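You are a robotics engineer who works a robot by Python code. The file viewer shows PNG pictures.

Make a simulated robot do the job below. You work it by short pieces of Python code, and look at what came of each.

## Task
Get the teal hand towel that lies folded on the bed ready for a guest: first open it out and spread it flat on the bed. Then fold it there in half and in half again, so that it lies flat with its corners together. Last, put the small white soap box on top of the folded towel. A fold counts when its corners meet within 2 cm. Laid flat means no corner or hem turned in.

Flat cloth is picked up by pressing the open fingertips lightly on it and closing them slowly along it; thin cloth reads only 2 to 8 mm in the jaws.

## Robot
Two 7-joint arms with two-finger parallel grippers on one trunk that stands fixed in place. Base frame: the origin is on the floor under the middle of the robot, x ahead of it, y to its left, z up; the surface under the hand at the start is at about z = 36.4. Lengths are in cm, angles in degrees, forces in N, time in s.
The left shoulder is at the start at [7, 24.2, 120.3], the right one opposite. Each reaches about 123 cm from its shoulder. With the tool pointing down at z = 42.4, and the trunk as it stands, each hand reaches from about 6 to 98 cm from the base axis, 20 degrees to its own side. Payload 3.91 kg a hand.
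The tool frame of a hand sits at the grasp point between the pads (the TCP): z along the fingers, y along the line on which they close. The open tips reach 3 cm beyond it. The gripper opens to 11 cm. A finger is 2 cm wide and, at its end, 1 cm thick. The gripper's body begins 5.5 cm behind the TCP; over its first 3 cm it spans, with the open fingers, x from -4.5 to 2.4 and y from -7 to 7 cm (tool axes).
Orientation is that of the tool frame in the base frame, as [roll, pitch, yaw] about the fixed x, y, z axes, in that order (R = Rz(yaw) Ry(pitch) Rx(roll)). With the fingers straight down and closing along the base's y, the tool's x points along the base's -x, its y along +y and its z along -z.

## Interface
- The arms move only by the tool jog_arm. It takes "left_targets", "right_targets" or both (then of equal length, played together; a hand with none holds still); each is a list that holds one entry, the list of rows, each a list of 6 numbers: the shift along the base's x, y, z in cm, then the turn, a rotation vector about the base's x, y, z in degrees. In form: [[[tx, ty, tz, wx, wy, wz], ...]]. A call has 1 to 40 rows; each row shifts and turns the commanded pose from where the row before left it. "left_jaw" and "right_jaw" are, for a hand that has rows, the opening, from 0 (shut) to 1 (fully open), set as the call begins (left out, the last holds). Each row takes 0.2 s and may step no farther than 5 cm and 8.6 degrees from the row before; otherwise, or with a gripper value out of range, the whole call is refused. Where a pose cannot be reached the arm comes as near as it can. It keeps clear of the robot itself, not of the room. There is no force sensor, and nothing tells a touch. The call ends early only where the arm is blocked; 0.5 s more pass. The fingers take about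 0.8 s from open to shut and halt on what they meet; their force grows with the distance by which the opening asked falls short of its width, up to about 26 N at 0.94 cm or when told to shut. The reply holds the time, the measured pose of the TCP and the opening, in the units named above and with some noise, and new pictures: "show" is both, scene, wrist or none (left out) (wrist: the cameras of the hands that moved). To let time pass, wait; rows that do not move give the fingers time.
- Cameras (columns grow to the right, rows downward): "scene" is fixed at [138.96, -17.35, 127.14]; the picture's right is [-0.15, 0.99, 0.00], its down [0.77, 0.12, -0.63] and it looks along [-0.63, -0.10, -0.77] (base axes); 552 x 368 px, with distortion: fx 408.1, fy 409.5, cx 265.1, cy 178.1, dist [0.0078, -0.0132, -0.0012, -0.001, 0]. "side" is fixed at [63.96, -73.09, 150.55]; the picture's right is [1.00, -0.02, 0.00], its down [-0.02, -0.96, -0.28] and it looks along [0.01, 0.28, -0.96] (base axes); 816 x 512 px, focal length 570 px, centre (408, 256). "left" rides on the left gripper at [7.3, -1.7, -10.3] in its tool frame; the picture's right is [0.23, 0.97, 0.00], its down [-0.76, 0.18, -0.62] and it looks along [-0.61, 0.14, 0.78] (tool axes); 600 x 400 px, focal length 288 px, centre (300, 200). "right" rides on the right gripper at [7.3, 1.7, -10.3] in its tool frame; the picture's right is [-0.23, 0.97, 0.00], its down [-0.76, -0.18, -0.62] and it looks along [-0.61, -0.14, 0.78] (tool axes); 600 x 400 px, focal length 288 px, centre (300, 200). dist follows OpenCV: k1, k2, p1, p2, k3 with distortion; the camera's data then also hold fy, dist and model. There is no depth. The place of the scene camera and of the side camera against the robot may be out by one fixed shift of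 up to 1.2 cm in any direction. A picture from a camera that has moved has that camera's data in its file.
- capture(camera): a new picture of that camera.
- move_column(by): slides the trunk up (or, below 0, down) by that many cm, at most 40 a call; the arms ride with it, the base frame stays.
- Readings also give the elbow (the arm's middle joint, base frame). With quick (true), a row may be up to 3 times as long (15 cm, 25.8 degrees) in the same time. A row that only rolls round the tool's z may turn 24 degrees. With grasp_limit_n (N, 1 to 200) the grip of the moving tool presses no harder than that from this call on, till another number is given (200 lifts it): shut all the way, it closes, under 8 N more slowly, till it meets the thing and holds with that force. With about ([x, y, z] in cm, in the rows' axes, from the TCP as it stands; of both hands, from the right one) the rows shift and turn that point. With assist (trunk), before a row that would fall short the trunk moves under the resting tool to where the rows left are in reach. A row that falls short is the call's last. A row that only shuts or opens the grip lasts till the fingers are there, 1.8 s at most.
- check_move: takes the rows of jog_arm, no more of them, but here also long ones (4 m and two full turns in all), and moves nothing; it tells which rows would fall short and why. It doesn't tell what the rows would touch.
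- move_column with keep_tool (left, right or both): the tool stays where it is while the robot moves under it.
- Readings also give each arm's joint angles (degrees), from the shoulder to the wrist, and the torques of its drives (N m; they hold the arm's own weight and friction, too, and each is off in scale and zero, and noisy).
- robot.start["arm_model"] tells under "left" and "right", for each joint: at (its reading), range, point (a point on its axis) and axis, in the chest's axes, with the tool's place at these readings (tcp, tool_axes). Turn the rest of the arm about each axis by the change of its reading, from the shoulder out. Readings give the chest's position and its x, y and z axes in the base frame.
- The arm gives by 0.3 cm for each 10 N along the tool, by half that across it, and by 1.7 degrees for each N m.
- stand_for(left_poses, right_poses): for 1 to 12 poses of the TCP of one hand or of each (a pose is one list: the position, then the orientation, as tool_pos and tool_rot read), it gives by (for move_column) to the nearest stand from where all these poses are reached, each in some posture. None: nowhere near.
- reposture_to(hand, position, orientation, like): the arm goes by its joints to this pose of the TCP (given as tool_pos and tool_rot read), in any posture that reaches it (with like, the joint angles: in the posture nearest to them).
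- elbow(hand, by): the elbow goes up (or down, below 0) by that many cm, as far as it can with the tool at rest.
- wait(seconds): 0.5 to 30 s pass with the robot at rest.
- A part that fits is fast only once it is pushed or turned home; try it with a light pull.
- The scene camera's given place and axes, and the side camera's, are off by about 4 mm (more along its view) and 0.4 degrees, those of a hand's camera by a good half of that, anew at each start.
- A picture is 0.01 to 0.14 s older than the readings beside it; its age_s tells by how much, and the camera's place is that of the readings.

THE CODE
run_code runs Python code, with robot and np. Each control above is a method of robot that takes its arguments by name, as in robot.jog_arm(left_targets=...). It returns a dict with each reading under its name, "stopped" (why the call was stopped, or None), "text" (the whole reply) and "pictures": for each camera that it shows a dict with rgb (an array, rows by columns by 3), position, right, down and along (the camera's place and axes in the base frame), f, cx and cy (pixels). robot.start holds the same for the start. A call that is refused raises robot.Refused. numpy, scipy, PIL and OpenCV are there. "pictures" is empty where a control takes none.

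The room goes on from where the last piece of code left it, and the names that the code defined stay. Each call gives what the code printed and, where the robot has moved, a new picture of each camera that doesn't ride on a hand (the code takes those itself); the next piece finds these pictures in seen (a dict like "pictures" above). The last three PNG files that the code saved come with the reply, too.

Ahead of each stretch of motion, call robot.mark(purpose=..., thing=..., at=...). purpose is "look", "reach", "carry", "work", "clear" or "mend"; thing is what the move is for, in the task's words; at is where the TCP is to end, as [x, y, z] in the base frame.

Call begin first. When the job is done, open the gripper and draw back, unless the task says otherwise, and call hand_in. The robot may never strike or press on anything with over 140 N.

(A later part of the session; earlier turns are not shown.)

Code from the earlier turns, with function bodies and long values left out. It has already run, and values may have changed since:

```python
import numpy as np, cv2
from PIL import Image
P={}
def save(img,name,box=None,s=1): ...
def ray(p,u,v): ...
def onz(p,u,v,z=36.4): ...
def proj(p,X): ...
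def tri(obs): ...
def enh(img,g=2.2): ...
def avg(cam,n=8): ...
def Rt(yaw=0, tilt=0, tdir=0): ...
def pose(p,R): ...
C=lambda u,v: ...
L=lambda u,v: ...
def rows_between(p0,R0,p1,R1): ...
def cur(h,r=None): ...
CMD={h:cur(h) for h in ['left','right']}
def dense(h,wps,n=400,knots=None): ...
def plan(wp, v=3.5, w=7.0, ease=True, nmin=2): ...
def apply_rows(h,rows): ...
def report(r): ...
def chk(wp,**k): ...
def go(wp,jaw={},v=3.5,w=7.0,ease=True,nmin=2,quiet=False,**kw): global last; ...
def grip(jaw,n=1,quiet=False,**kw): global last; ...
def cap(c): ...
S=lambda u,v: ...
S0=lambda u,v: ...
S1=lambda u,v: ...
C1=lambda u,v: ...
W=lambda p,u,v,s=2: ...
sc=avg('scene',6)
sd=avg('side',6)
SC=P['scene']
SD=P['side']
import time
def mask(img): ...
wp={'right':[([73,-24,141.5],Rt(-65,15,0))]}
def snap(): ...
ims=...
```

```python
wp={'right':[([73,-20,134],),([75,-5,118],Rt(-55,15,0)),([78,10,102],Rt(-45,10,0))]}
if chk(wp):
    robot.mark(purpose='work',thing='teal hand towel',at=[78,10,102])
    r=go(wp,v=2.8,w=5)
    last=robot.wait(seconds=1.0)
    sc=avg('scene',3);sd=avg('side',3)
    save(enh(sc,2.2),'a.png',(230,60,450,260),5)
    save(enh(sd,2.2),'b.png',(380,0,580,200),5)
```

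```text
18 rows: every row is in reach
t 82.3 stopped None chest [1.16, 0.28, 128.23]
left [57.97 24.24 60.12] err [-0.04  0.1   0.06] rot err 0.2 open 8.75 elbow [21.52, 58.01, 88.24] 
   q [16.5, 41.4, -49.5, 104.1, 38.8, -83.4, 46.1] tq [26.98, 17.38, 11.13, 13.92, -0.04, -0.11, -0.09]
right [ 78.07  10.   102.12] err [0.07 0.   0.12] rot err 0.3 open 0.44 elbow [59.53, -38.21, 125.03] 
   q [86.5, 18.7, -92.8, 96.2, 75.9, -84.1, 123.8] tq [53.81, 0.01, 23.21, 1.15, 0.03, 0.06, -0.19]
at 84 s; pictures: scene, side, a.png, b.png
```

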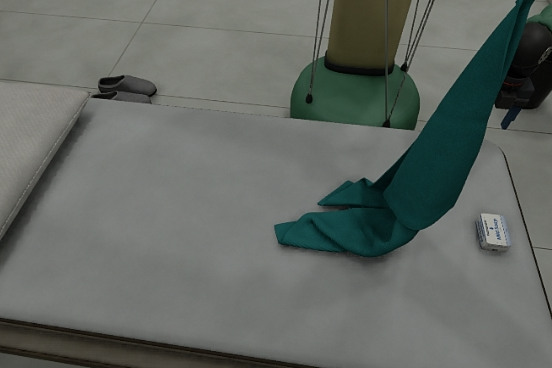

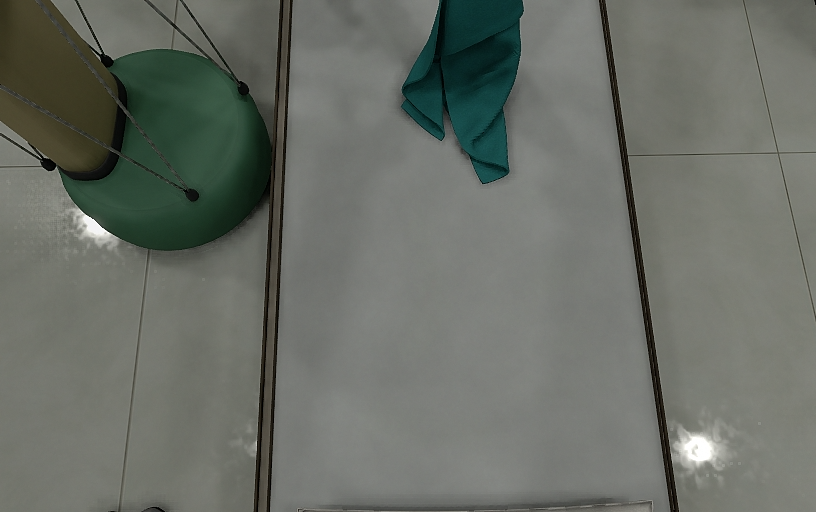

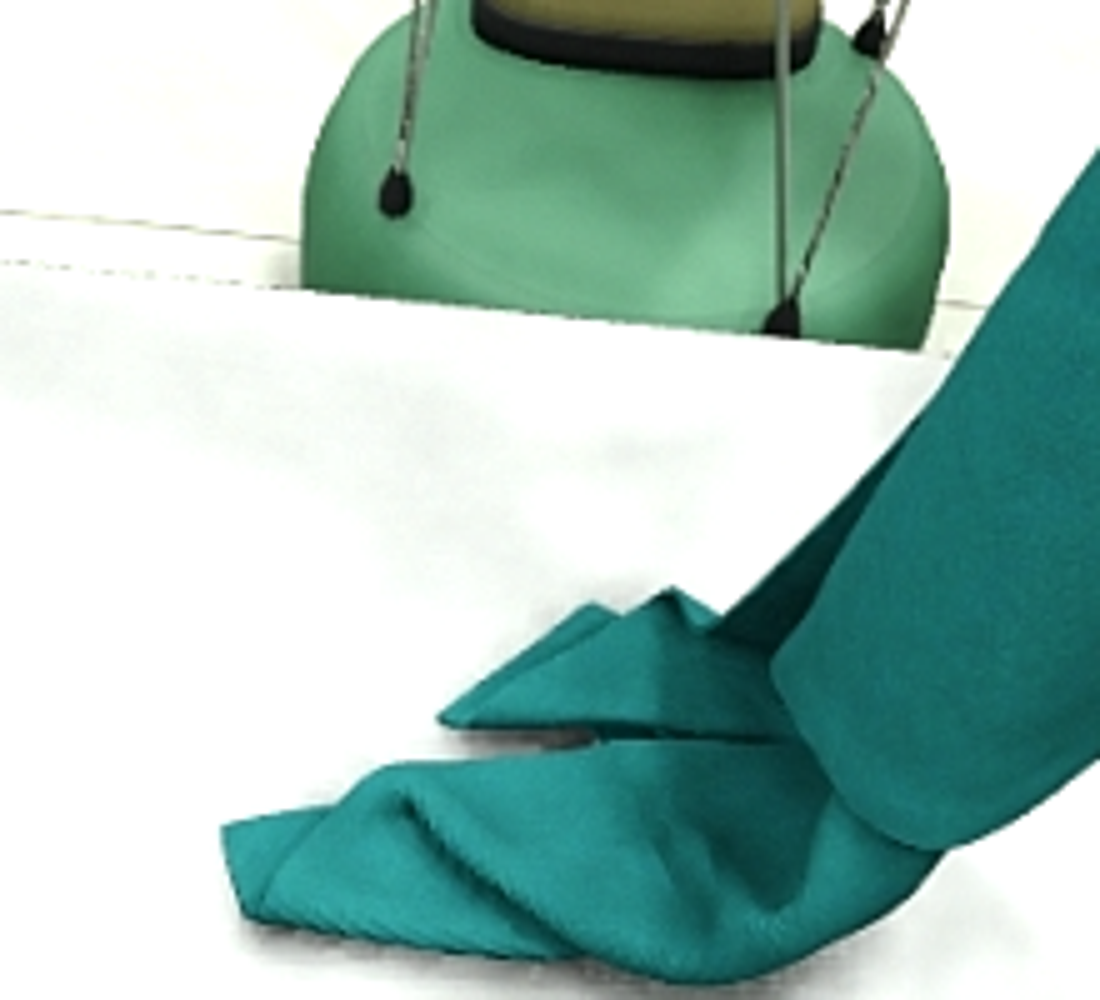

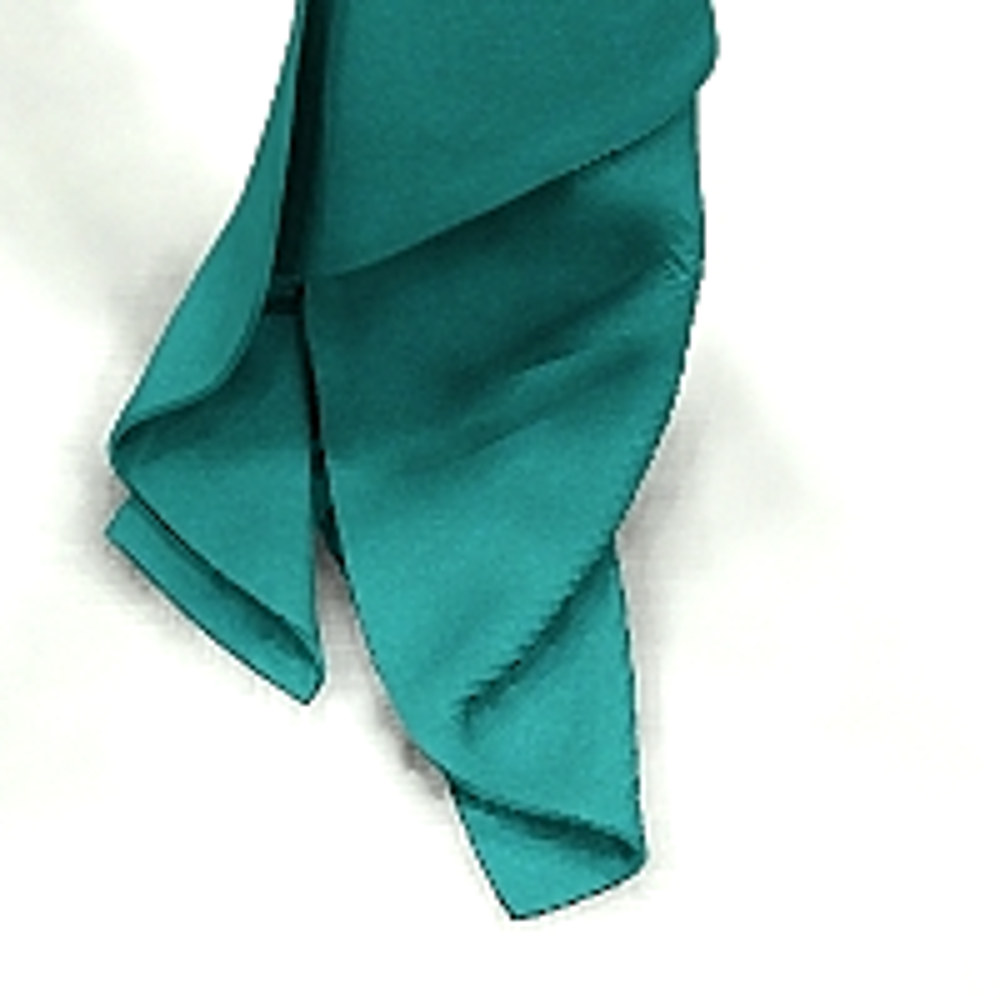

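```python
sc=avg('scene',10);sd=avg('side',10)
def stretch(img,box,s,lo=15,hi=105):
    x0,y0,x1,y1=box;g=img[y0:y1,x0:x1,1]*.5+img[y0:y1,x0:x1,2]*.5
    g=np.clip((g-lo)/(hi-lo),0,1)*255
    return cv2.resize(g.astype(np.uint8),None,fx=s,fy=s,interpolation=cv2.INTER_CUBIC)
Image.fromarray(stretch(sd,(392,40,472,150),11)).save('a.png')
Image.fromarray(stretch(sc,(305,155,415,225),12)).save('b.png')
S=lambda u,v:(SD,380+u/5-.5,v/5-.5)
C=lambda u,v:(SC,230+u/5-.5,60+v/5-.5)
print('tip',tri([S(310,700),C(440,718)]))
print('low corner',tri([S(107,530),C(595,603)]))
print('bend',tri([S(112,445),C(670,590)]))
print('C',tri([S(515,918),C(222,828)]))
print('B',tri([S(305,278),C(772,665)]))
save(enh(cap('right')['rgb'],1.8),'c.png',None,1.5)
```

```text
tip (array([ 72.53, -13.06,  36.87]), [0.03, 0.03])
low corner (array([63.73, -4.94, 37.61]), [0.11, 0.11])
bend (array([63.88, -1.35, 39.33]), [0.22, 0.22])
C (array([ 81.1 , -23.72,  36.7 ]), [0.17, 0.17])
B (array([72.45,  2.99, 44.69]), [0.03, 0.03])
at 84 s; pictures: a.png, b.png, c.png
```

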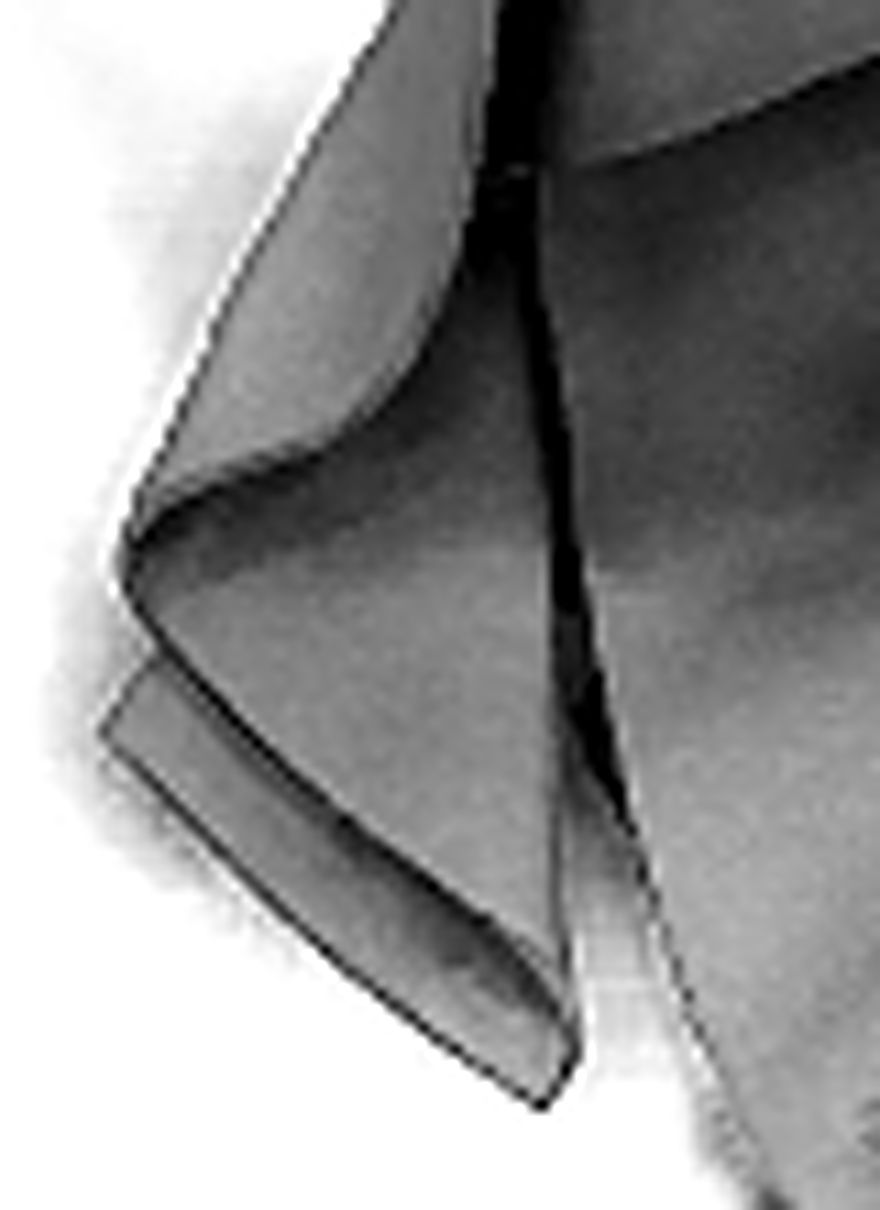

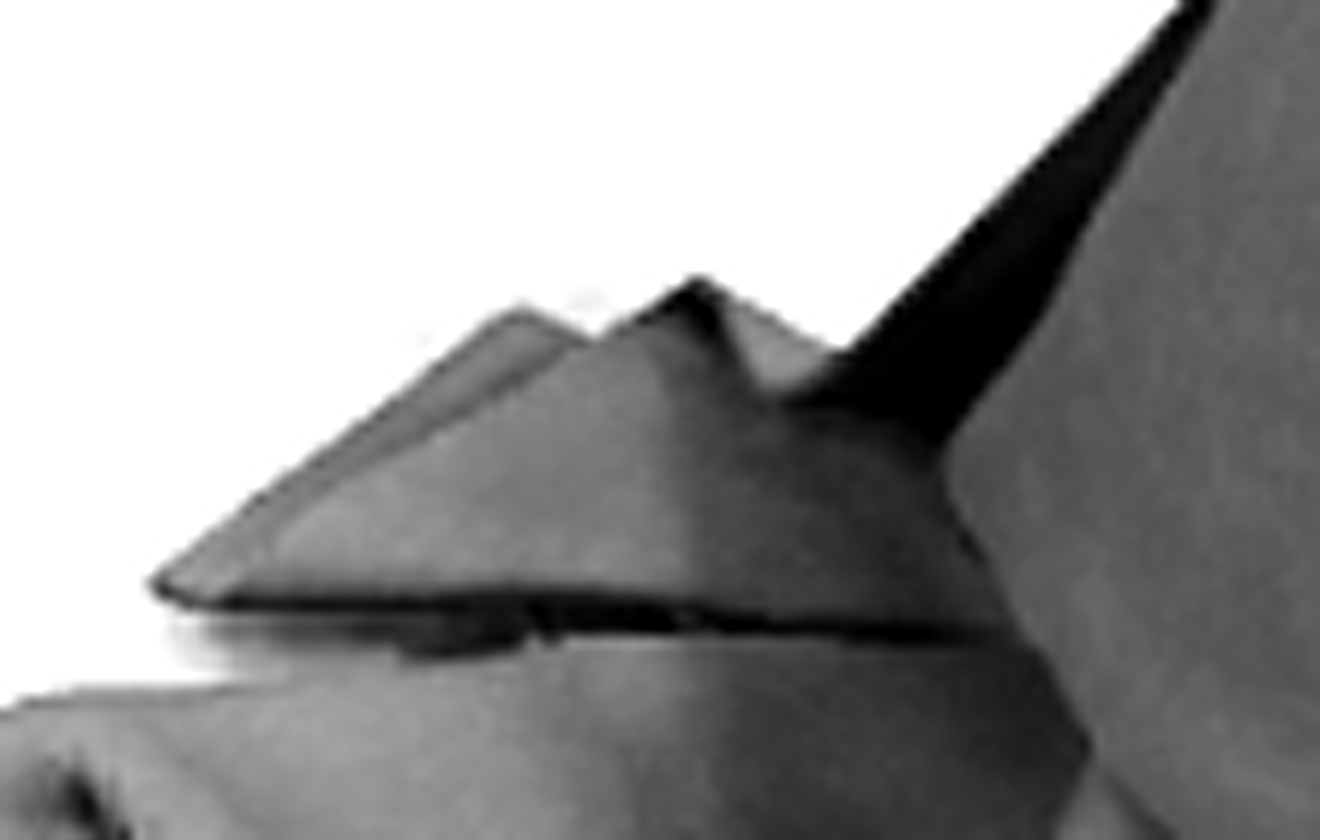

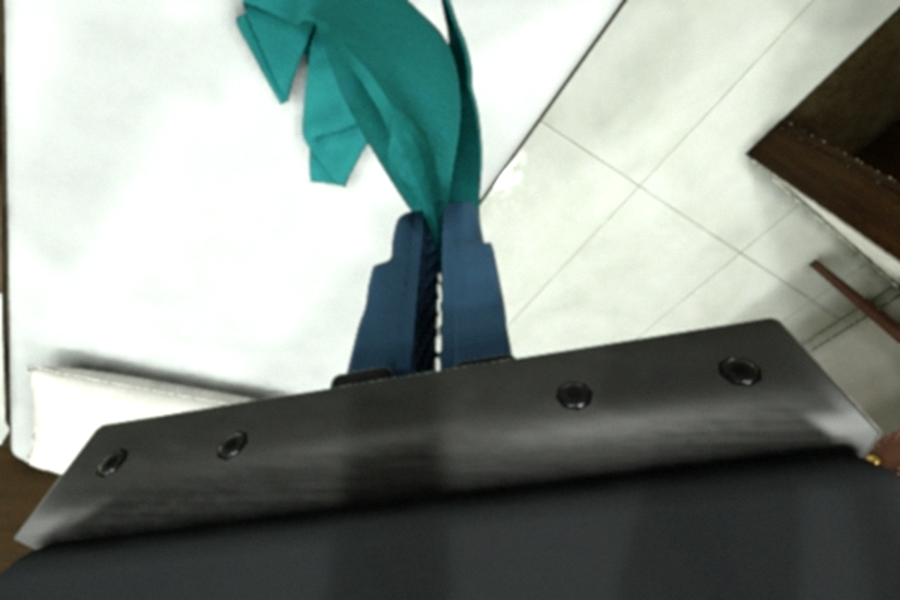

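```python
D=np.array([72.53,-13.06]);bis=np.array([np.cos(np.radians(111)),np.sin(np.radians(111))])
pd=D+3.6*bis
wp={'left':[([53,4,57],Rt(45)),([62,-9,51],Rt(90)),([pd[0],pd[1],45],Rt(111))]}
if chk(wp) and chk({'left':wp['left']+[([pd[0],pd[1],39.4],)]}):
    robot.mark(purpose='reach',thing='teal hand towel',at=[pd[0],pd[1],39.5])
    r=go(wp,jaw={'left':0.45},v=3.5)
    pl=cap('left');pl['rgb']=avg('left',3)
    save(enh(pl['rgb'],2.0),'a.png',None,2)
    print(proj(pl,[72.53,-13.06,36.87])*2)
```

```text
19 rows: every row is in reach
20 rows: every row is in reach
t 88.9 stopped None chest [1.28, -0.07, 128.27]
left [71.16 -9.67 45.06] err [-0.08  0.03  0.06] rot err 0.3 open 4.98 elbow [30.01, 14.88, 79.7] 
   q [21.9, -7.7, -32.5, 53.9, 5.3, -76.0, 142.5] tq [38.89, -17.17, 0.23, 16.59, 0.05, 0.08, -0.13]
right [ 77.97   9.87 102.23] err [-0.03 -0.13  0.23] rot err 0.4 open 0.44 elbow [59.28, -37.7, 124.9] 
   q [86.5, 18.6, -92.8, 96.3, 75.8, -84.2, 124.0] tq [53.74, -0.29, 22.74, 0.05, 0.19, 0.09, -0.37]
[628.47 108.15]
at 89 s; pictures: scene, side, a.png
```

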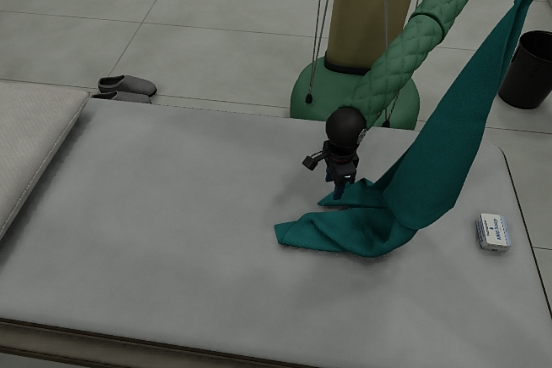

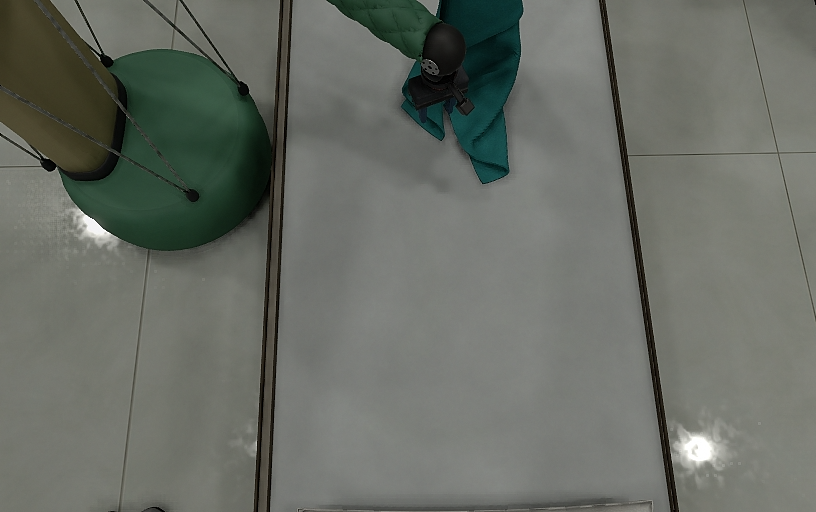

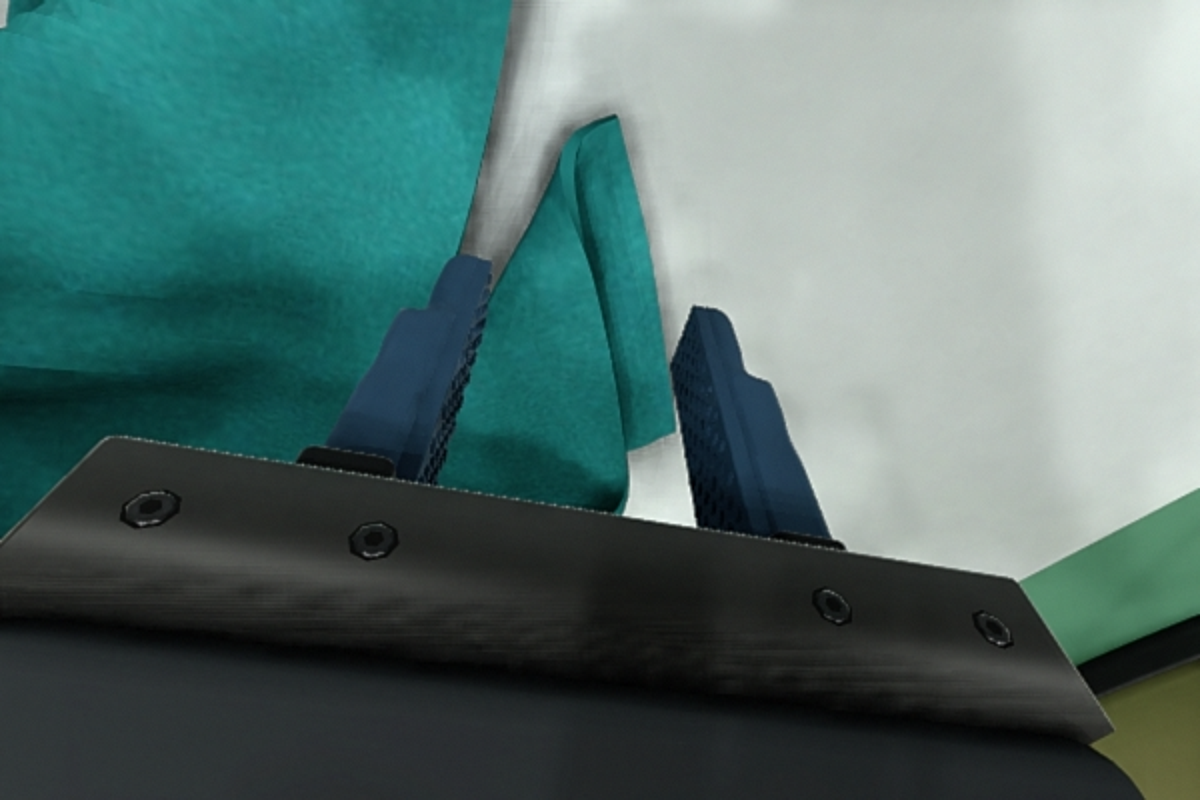

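```python
tip,res=tri([W(pl,617,115),C(440,718),S(310,700)]);print(tip,res)
for uv,z in [((617,115),36.7),((640,220),36.7),((660,320),37),((550,180),37.4),((510,265),37.4),((490,130),38),((462,250),38)]:
    print(uv,onz(*W(pl,*uv),z))
tp=onz(*W(pl,617,115),36.7)[:2]
e1=onz(*W(pl,640,220),36.7)[:2];e2=onz(*W(pl,550,180),37.4)[:2]
yax=np.array([np.cos(np.radians(21)),np.sin(np.radians(21))])
print('lat',(e1-pd)@yax,(e2-pd)@yax,'long',(e1-pd)@bis,(e2-pd)@bis,(tp-pd)@bis)
```

```text
[ 72.61 -12.94  36.86] [0.25, 0.15, 0.12]
(617, 115) [ 72.72 -12.7   36.7 ]
(640, 220) [ 70.27 -10.52  36.7 ]
(660, 320) [67.52 -8.01 37.  ]
(550, 180) [ 73.46 -10.19  37.4 ]
(510, 265) [73.14 -7.04 37.4 ]
(490, 130) [ 75.62 -10.62  38.  ]
(462, 250) [74.72 -6.94 38.  ]
lat -1.203057444956843 1.9005024522119194 long -0.42135055623749496 -1.2556797361803824 -3.3309990028838374
at 89 s; pictures: none, as the robot has not moved
```

```python
pd2=pd+0.2*yax+0.2*bis
go({'left':[([pd2[0],pd2[1],41],),([pd2[0],pd2[1],39.35],)]},v=1.6)
robot.mark(purpose='work',thing='teal hand towel',at=[pd2[0],pd2[1],39.35])
grip({'left':0},grasp_limit_n=7,quiet=True)
grip({'left':0},grasp_limit_n=200)
pl=cap('left');pl['rgb']=avg('left',3)
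save(enh(pl['rgb'],2.0),'a.png',(130,0,470,270),4)
```

```text
t 90.9 stopped None chest [1.24, -0.07, 128.28]
left [71.25 -9.29 39.7 ] err [-0.1   0.15  0.35] rot err 0.4 open 4.98 elbow [31.66, 13.18, 81.21] 
   q [24.5, -9.7, -31.6, 42.3, 5.0, -67.7, 141.4] tq [35.39, -17.49, -0.23, 14.73, 0.02, 0.47, -0.03]
right [ 77.94   9.88 102.28] err [-0.06 -0.12  0.28] rot err 0.4 open 0.44 elbow [59.28, -37.7, 124.9] 
   q [86.5, 18.6, -92.8, 96.3, 75.8, -84.2, 123.9] tq [53.08, -0.93, 22.17, 0.31, 0.15, 0.12, -0.29]
t 95.1 stopped None chest [1.2, -0.15, 128.3]
left [71.19 -9.43 39.71] err [-0.16  0.01  0.36] rot err 0.4 open 0.69 elbow [31.98, 13.3, 81.36] 
   q [24.6, -9.9, -31.3, 42.0, 4.8, -67.9, 141.7] tq [36.12, -17.9, 0.0, 13.77, -0.07, 0.8, -0.09]
right [ 77.97   9.88 102.25] err [-0.03 -0.12  0.25] rot err 0.4 open 0.44 elbow [59.28, -37.7, 124.9] 
   q [86.5, 18.6, -92.8, 96.2, 75.8, -84.2, 123.9] tq [54.25, -0.14, 22.81, 0.24, 0.19, 0.18, -0.24]
at 95 s; pictures: scene, side, a.png
```

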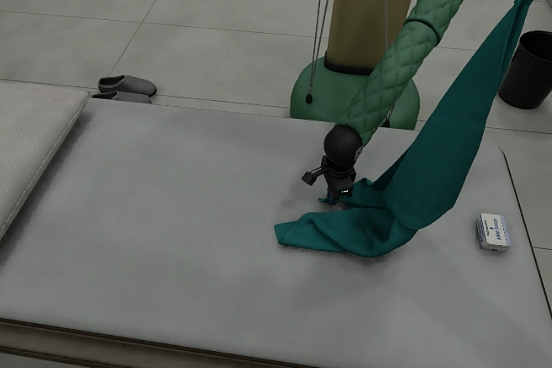

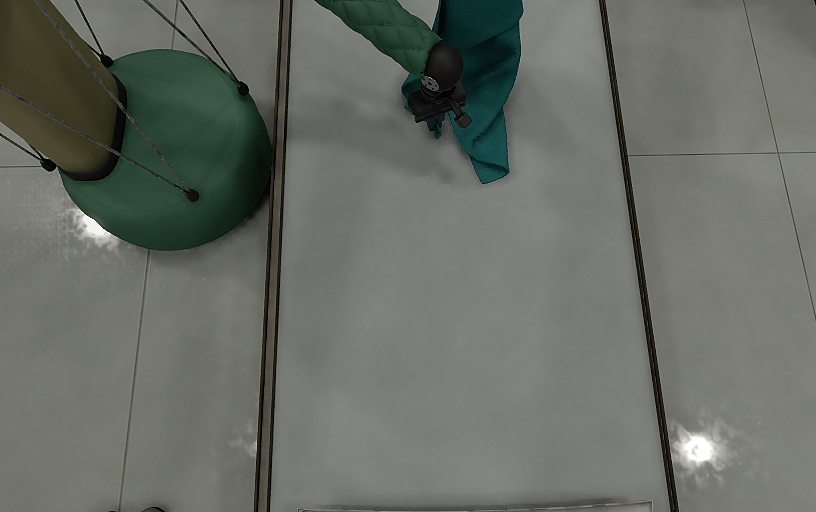

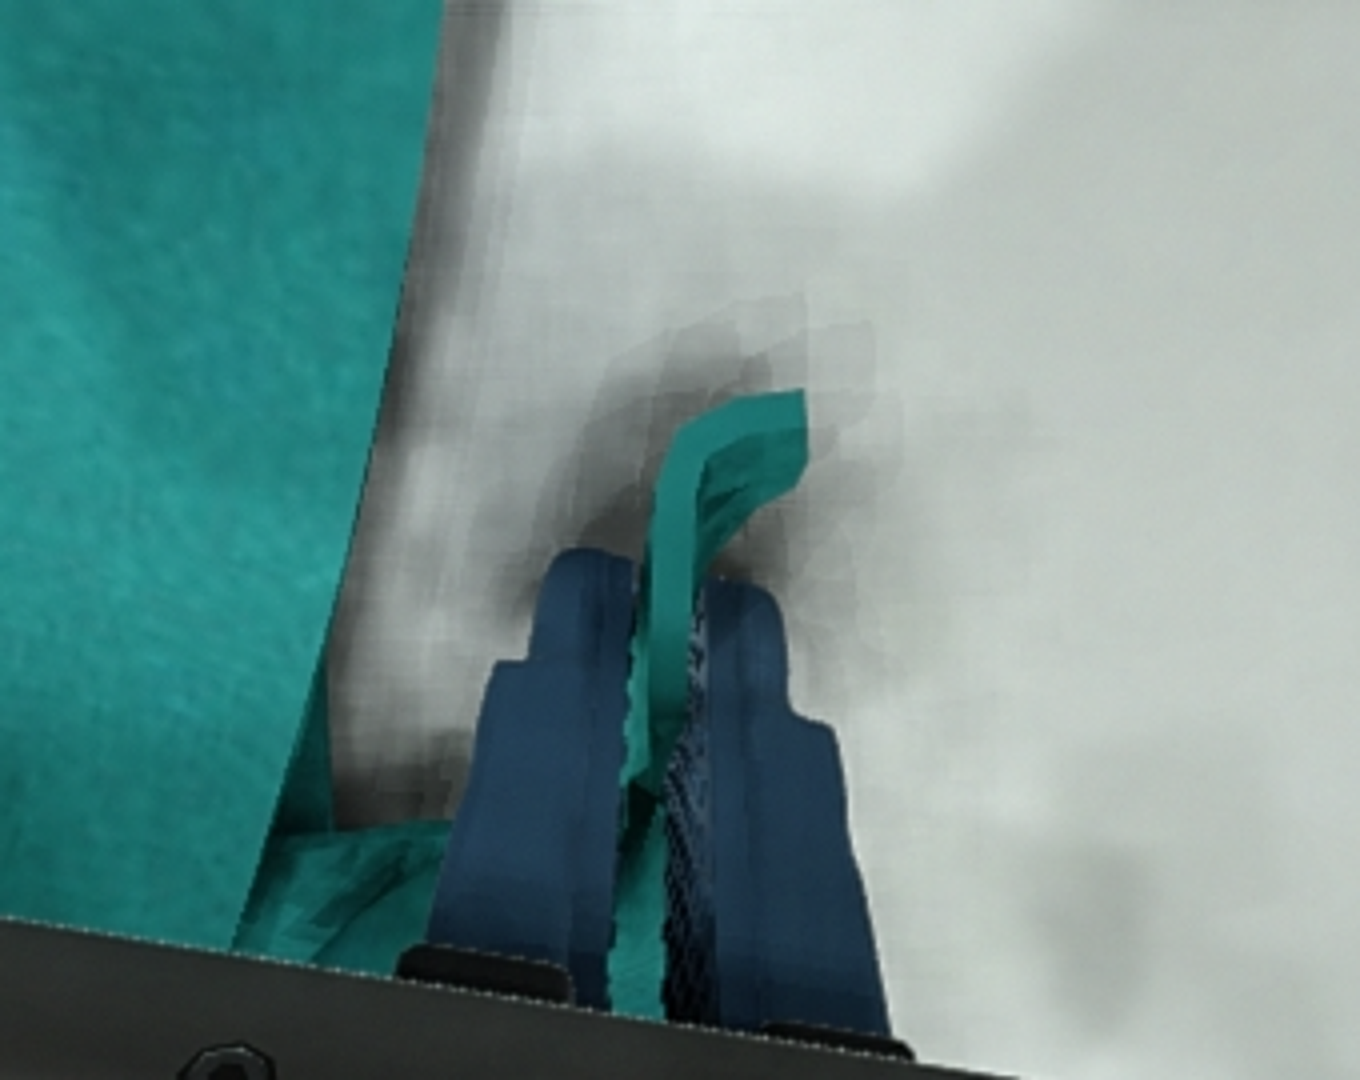

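```python
def chk_long(wp):
    rows={}
    for h in wp:
        p,R=CMD[h];rows[h]=[]
        for q,Q in wp[h]:
            rows[h].append([float(x) for x in rows_between(p,R,q,Q)]);p=np.array(q,float);R=Q
    try: return robot.check_move(**{h+'_targets':[rows[h]] for h in rows})['text']
    except robot.Refused as e: return 'refused '+str(e)
for dz in [36,46]:
  z=40+dz
  for name,l,r_ in [('Lnear -58',[47,-58],[68,-58]),('Lnear -62',[47,-62],[68,-62]),('Lfar -57',[68,-57],[47,-57]),('Lfar -53',[68,-53],[47,-53]),('X Lnear',[48,-58],[94,-58]),
                    ('+ Lnear',[47,22],[68,22]),('+ Lfar',[68,22],[47,22]),('+X',[48,22],[94,22])]:
    print(dz,name,chk_long({'left':[([55,15,z],Rt(0)),(l+[z],Rt(0) if l[0]<60 else Rt(0))],'right':[([62,-50,z+5],Rt(0)),(r_+[z],Rt(0))]}))
```

```text
36 Lnear -58 left hand would fall short: row 2 (row 2: the arm would meet the robot's body; short by 8.6 cm and 0.0 degrees; no clear posture reaches the last pose from here; it does with the tool turned by [-30.0, 0.0, 0.0] degrees about the base axes; with assist the robot looks for a place from which the rows are in reach)
36 Lnear -62 left hand would fall short: row 2 (row 2: joint 2 at its end (1 is at the shoulder); short by 12.0 cm and 0.0 degrees; no clear posture reaches the last pose from here; with assist the robot looks for a place from which the rows are in reach)
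36 Lfar -57 left hand would fall short: row 2 (row 2: joint 2 at its end (1 is at the shoulder); short by 10.0 cm and 0.0 degrees; no clear posture reaches the last pose from here; with assist the robot looks for a place from which the rows are in reach)
36 Lfar -53 left hand would fall short: row 2 (row 2: joint 2 at its end (1 is at the shoulder); short by 6.3 cm and 0.0 degrees; no clear posture reaches the last pose from here; it does with the tool turned by [-21.0, -21.0, 0.0] degrees about the base axes; with assist the robot looks for a place from which the rows are in reach)
36 X Lnear left hand would fall short: row 2 (row 2: the arm would meet the robot's body; short by 8.6 cm and 0.0 degrees; no clear posture reaches the last pose from here; it does with the tool turned by [-30.0, 0.0, 0.0] degrees about the base axes; with assist the robot looks for a place from which the rows are in reach)
36 + Lnear every row is in reach
36 + Lfar every row is in reach
36 +X every row is in reach
46 Lnear -58 left hand would fall short: row 2 (row 2: the arm would meet the robot's body; short by 8.0 cm and 0.0 degrees; no clear posture reaches the last pose from here; it does with the tool turned by [-30.0, 0.0, 0.0] degrees about the base axes; with assist the robot looks for a place from which the rows are in reach)
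46 Lnear -62 left hand would fall short: row 2 (row 2: joint 2 at its end (1 is at the shoulder); short by 12.0 cm and 0.0 degrees; no clear posture reaches the last pose from here; with assist the robot looks for a place from which the rows are in reach)
46 Lfar -57 left hand would fall short: row 2 (row 2: joint 2 at its end (1 is at the shoulder); short by 8.6 cm and 0.0 degrees; no clear posture reaches the last pose from here; with assist the robot looks for a place from which the rows are in reach)
46 Lfar -53 left hand would fall short: row 2 (row 2: joint 2 at its end (1 is at the shoulder); short by 4.7 cm and 0.0 degrees; no clear posture reaches the last pose from here; it does with the tool turned by [-30.0, 0.0, 0.0] degrees about the base axes; with assist the robot looks for a place from which the rows are in reach)
46 X Lnear left hand would fall short: row 2 (row 2: the arm would meet the robot's body; short by 8.4 cm and 0.0 degrees; no clear posture reaches the last pose from here; it does with the tool turned by [-30.0, 0.0, 0.0] degrees about the base axes; with assist the robot looks for a place from which the rows are in reach)
46 + Lnear every row is in reach
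46 + Lfar every row is in reach
46 +X every row is in reach
at 95 s; pictures: scene, side
```

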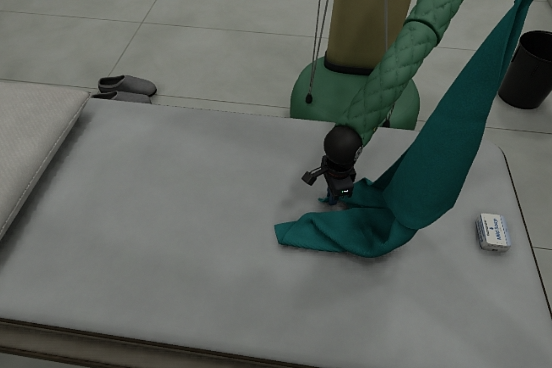

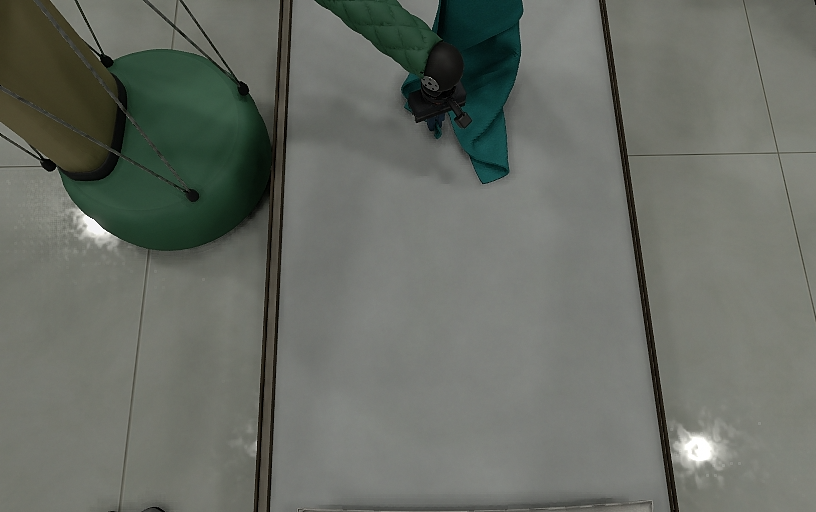

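```python
wp={'left':[([68,-10,48],Rt(105)),([57,-4,68],Rt(52)),([63,13,88],Rt(-3,8,0)),([80,20,99],Rt(-40,15,0))],
    'right':[([80,6,104],Rt(-45,10,0)),([86,-14,105],Rt(-45,12,0)),([85,-40,102],Rt(-45,15,0)),([80,-54,99],Rt(-45,15,0))]}
if chk(wp,v=3.0):
    robot.mark(purpose='work',thing='teal hand towel',at=[80,20,99])
    r=go(wp,v=3.0)
    last=robot.wait(seconds=1.0)
    save(enh(cap('left')['rgb'],1.8),'a.png',None,1.5)
    save(enh(cap('right')['rgb'],1.8),'b.png',None,1.5)
    save(enh(cap('scene')['rgb'],1.8),'c.png',None,2.5)
```

```text
30 rows: every row is in reach
t 102.2 stopped None chest [1.27, -0.33, 128.7]
left [80.12 20.09 99.11] err [0.12 0.09 0.11] rot err 0.3 open 0.61 elbow [43.14, 57.68, 106.31] 
   q [55.2, 41.5, -55.7, 106.9, 55.0, -96.3, 12.1] tq [47.06, 10.19, 16.81, 8.39, -0.2, 0.1, -0.11]
right [ 80.03 -53.91  99.08] err [0.03 0.09 0.08] rot err 0.4 open 0.44 elbow [28.62, -73.94, 125.64] 
   q [82.4, 69.9, -91.4, 97.9, 78.0, -68.6, 75.7] tq [36.56, 7.03, 23.19, 0.05, -0.05, 0.19, -0.22]
at 104 s; pictures: scene, side, a.png, b.png, c.png
```

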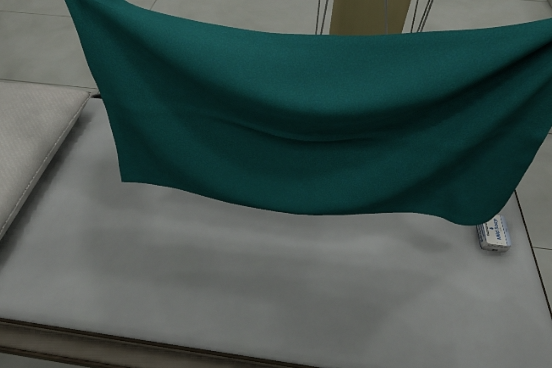

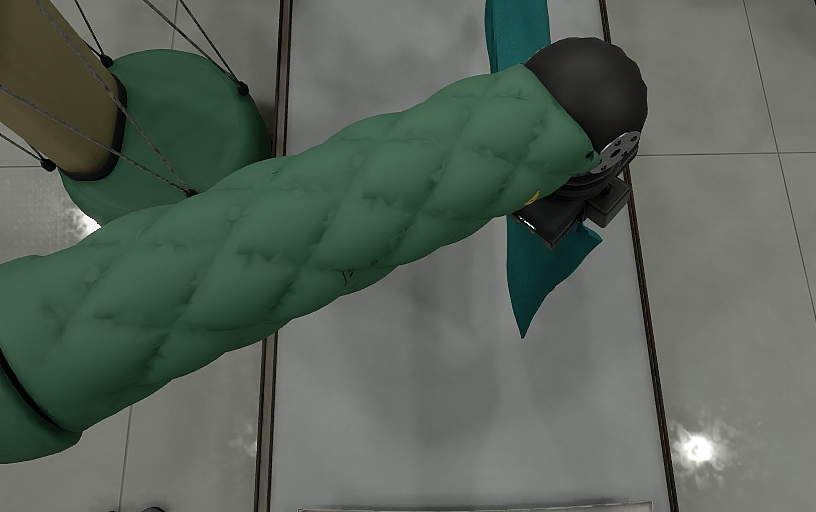

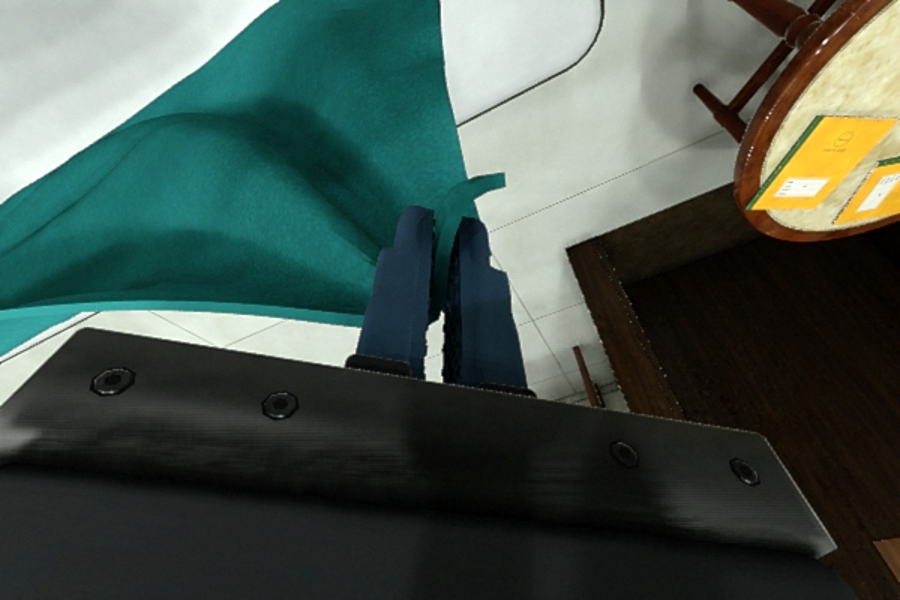

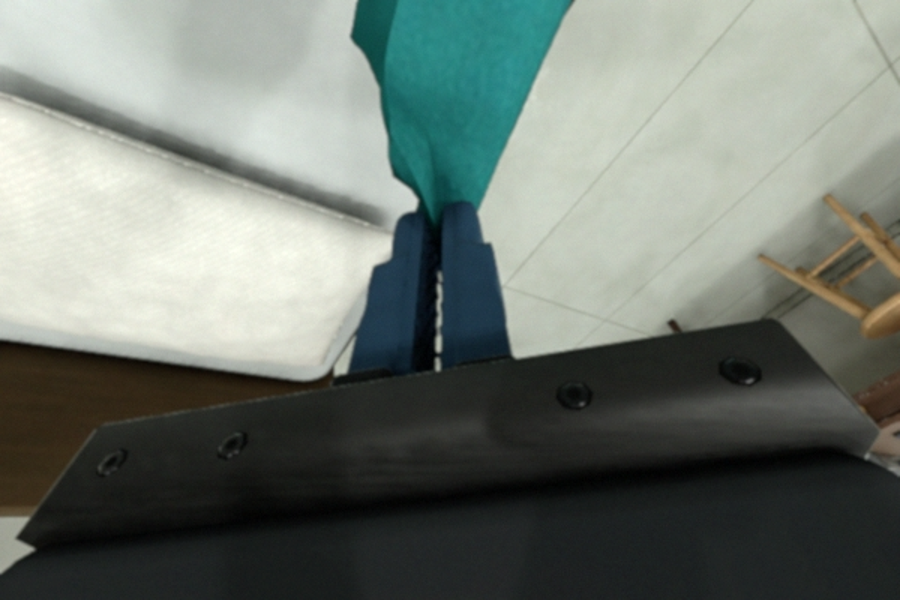

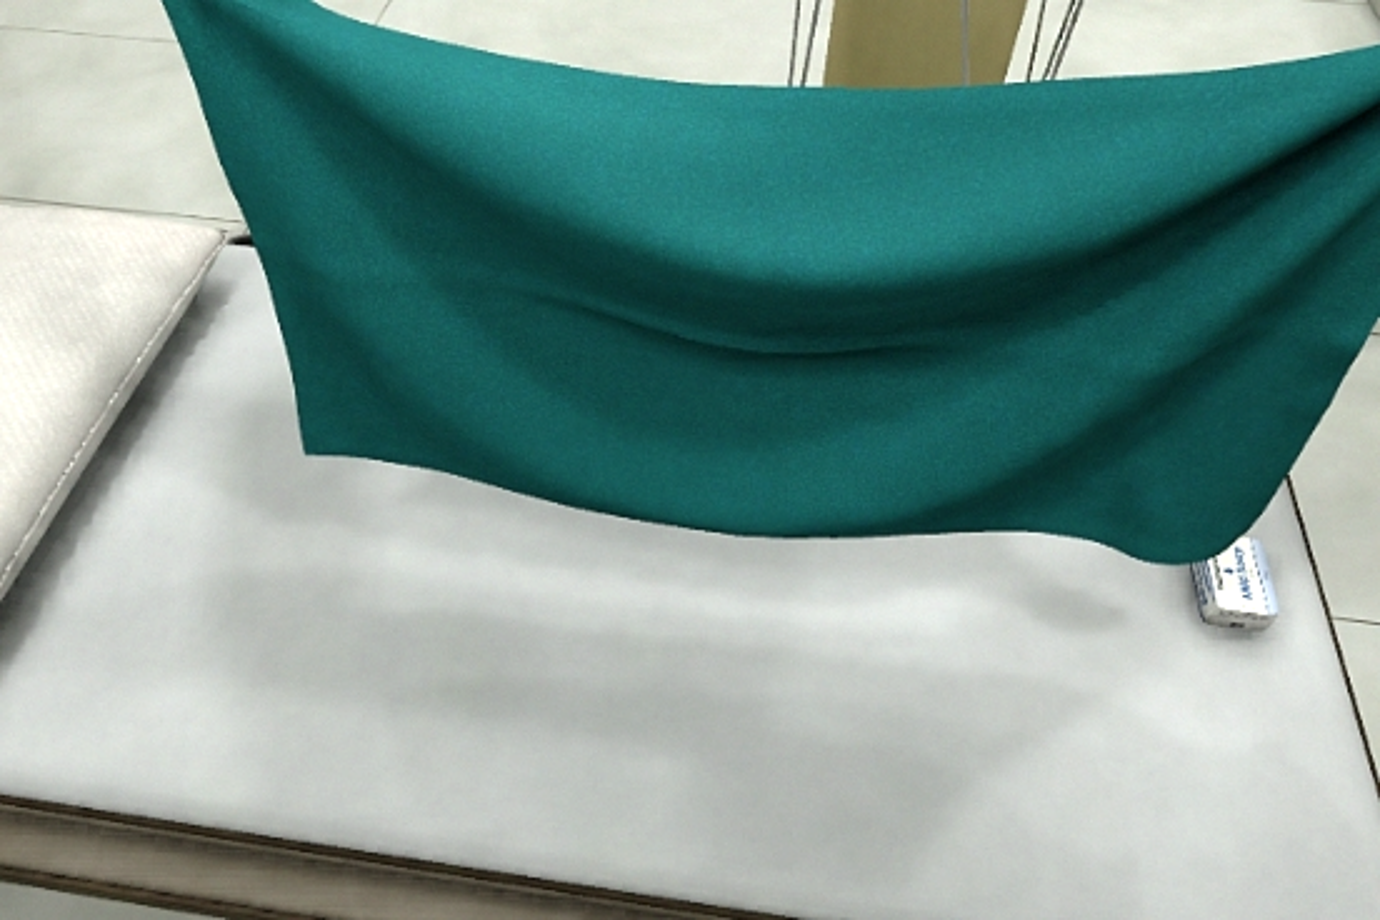

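```python
def onx(p,u,v,x):
    o,d=ray(p,u,v); return o+d*(x-o[0])/d[0]
im=cap('scene')['rgb'];m=mask(im)
for X in [76,78,80]:
    pts=[]
    for u in range(130,550,30):
        v=np.nonzero(m[:,u])[0]
        v=v[np.r_[np.diff(v)==1,False]]
        pts.append(onx(SC,u,v[0]-.5,X))
    tl=CMD['left'][0]+CMD['left'][1].apply([0,0,3]);tr=CMD['right'][0]+CMD['right'][1].apply([0,0,3])
    pts=np.array([tr]+pts+[tl]);print(X,np.linalg.norm(np.diff(pts[:,1:],axis=0),axis=1).sum(),pts[:,2].min())
print(pts)
print('B',tri([(SC,122,181),(SD,523,337)]))
for uv in [(330,214),(480,225),(410,212)]: print(onx(SC,*uv,80))
```

```text
76 76.9146356396317 88.78204334360673
78 75.65859177025672 90.00052989558873
80 74.9644474748121 91.21901644757072
[[ 80.78 -54.    96.1 ]
 [ 80.   -48.17  94.21]
 [ 80.   -43.47  92.93]
 [ 80.   -38.59  92.33]
 [ 80.   -33.71  91.73]
 [ 80.   -28.82  91.3 ]
 [ 80.   -23.95  91.22]
 [ 80.   -19.18  91.49]
 [ 80.   -14.47  91.57]
 [ 80.    -9.9   92.  ]
 [ 80.    -5.52  92.74]
 [ 80.    -1.33  93.62]
 [ 80.     2.84  94.16]
 [ 80.     6.85  94.84]
 [ 80.    10.6   95.81]
 [ 80.78  20.    96.1 ]]
B (array([ 84.27, -59.45,  52.27]), [0.34, 0.34])
[ 80.   -10.07  43.11]
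[80.   24.56 46.22]
[80.    8.04 47.95]
at 106 s; pictures: none, as the robot has not moved
```

```python
pl=cap('left')
for uv in [(738,165),(770,238),(765,60),(568,247),(730,185)]:
    print(uv,[onz(*W(pl,*uv,1.5),z) for z in (0,45,75)])
yl,yr=21.5,-54
prof=[(101,94,30),(97,87,30),(88,78.5,27),(72,63,20),(57,48.5,10),(50.5,42,3),(48.5,40.0,0)]
wp={'left':[([x,yl,z],Rt(-43,t,0)) for x,z,t in prof],'right':[([x,yr,z],Rt(-45,t,0)) for x,z,t in prof]}
chk(wp,v=3.0)
```

```text
(738, 165) [array([190.79,  82.43,  -0.  ]), array([140.51,  57.75,  45.  ]), array([106.98,  41.3 ,  75.  ])]
(770, 238) [array([237.4 ,  96.49,   0.  ]), array([167.57,  65.92,  45.  ]), array([121.02,  45.53,  75.  ])]
(765, 60) [array([157.11,  87.13,   0.  ]), array([120.95,  60.48,  45.  ]), array([96.84, 42.71, 75.  ])]
(568, 247) [array([196.96,  24.81,   0.  ]), array([144.09,  24.29,  45.  ]), array([108.84,  23.95,  75.  ])]
(730, 185) [array([198.53,  80.36,   0.  ]), array([145.  ,  56.55,  45.  ]), array([109.31,  40.68,  75.  ])]
35 rows: every row is in reach
at 106 s; pictures: scene, side
```

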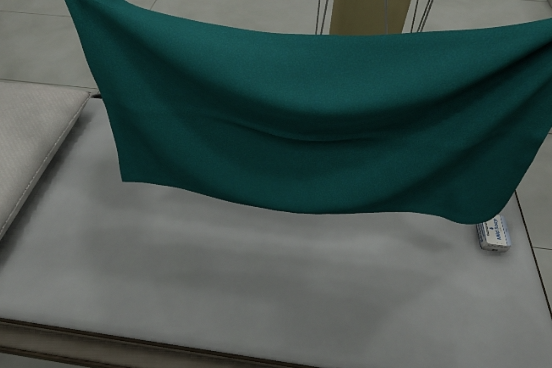

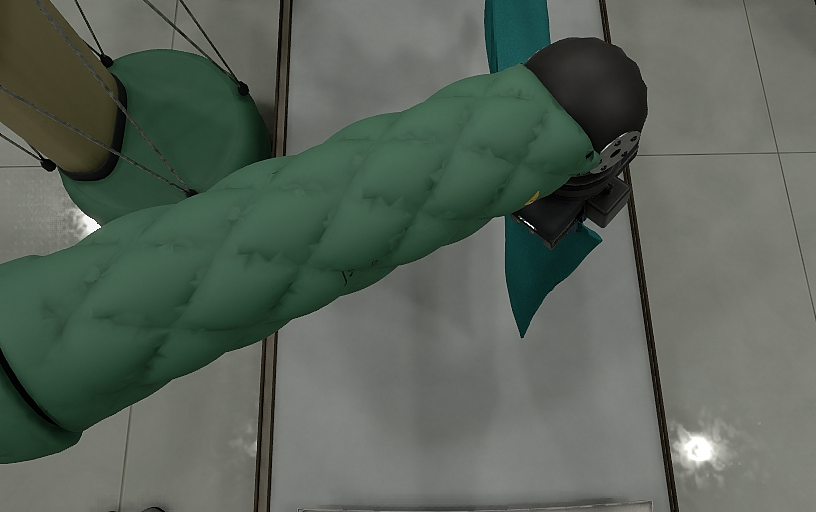

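```python
robot.mark(purpose='work',thing='teal hand towel',at=[48.5,yl,40])
go({h:wp[h][:3] for h in wp},v=3.0)
save(enh(cap('scene')['rgb'],1.8),'a.png',None,2.5)
save(enh(cap('left')['rgb'],1.8),'b.png',None,1.5)
```

```text
t 109.5 stopped None chest [1.22, -0.14, 128.2]
left [87.76 21.41 78.69] err [-0.24 -0.09  0.19] rot err 0.3 open 0.6 elbow [40.87, 54.76, 98.75] 
   q [46.5, 37.8, -61.3, 91.3, 36.9, -70.2, 5.5] tq [47.35, 11.36, 16.61, 9.54, -0.42, 0.15, -0.08]
right [ 88.   -53.98  78.66] err [0.   0.02 0.16] rot err 0.4 open 0.44 elbow [35.67, -69.16, 117.35] 
   q [69.7, 59.5, -95.4, 81.7, 65.5, -42.1, 79.8] tq [41.84, 13.82, 20.5, -0.65, 0.13, 0.4, -0.37]
at 110 s; pictures: scene, side, a.png, b.png
```

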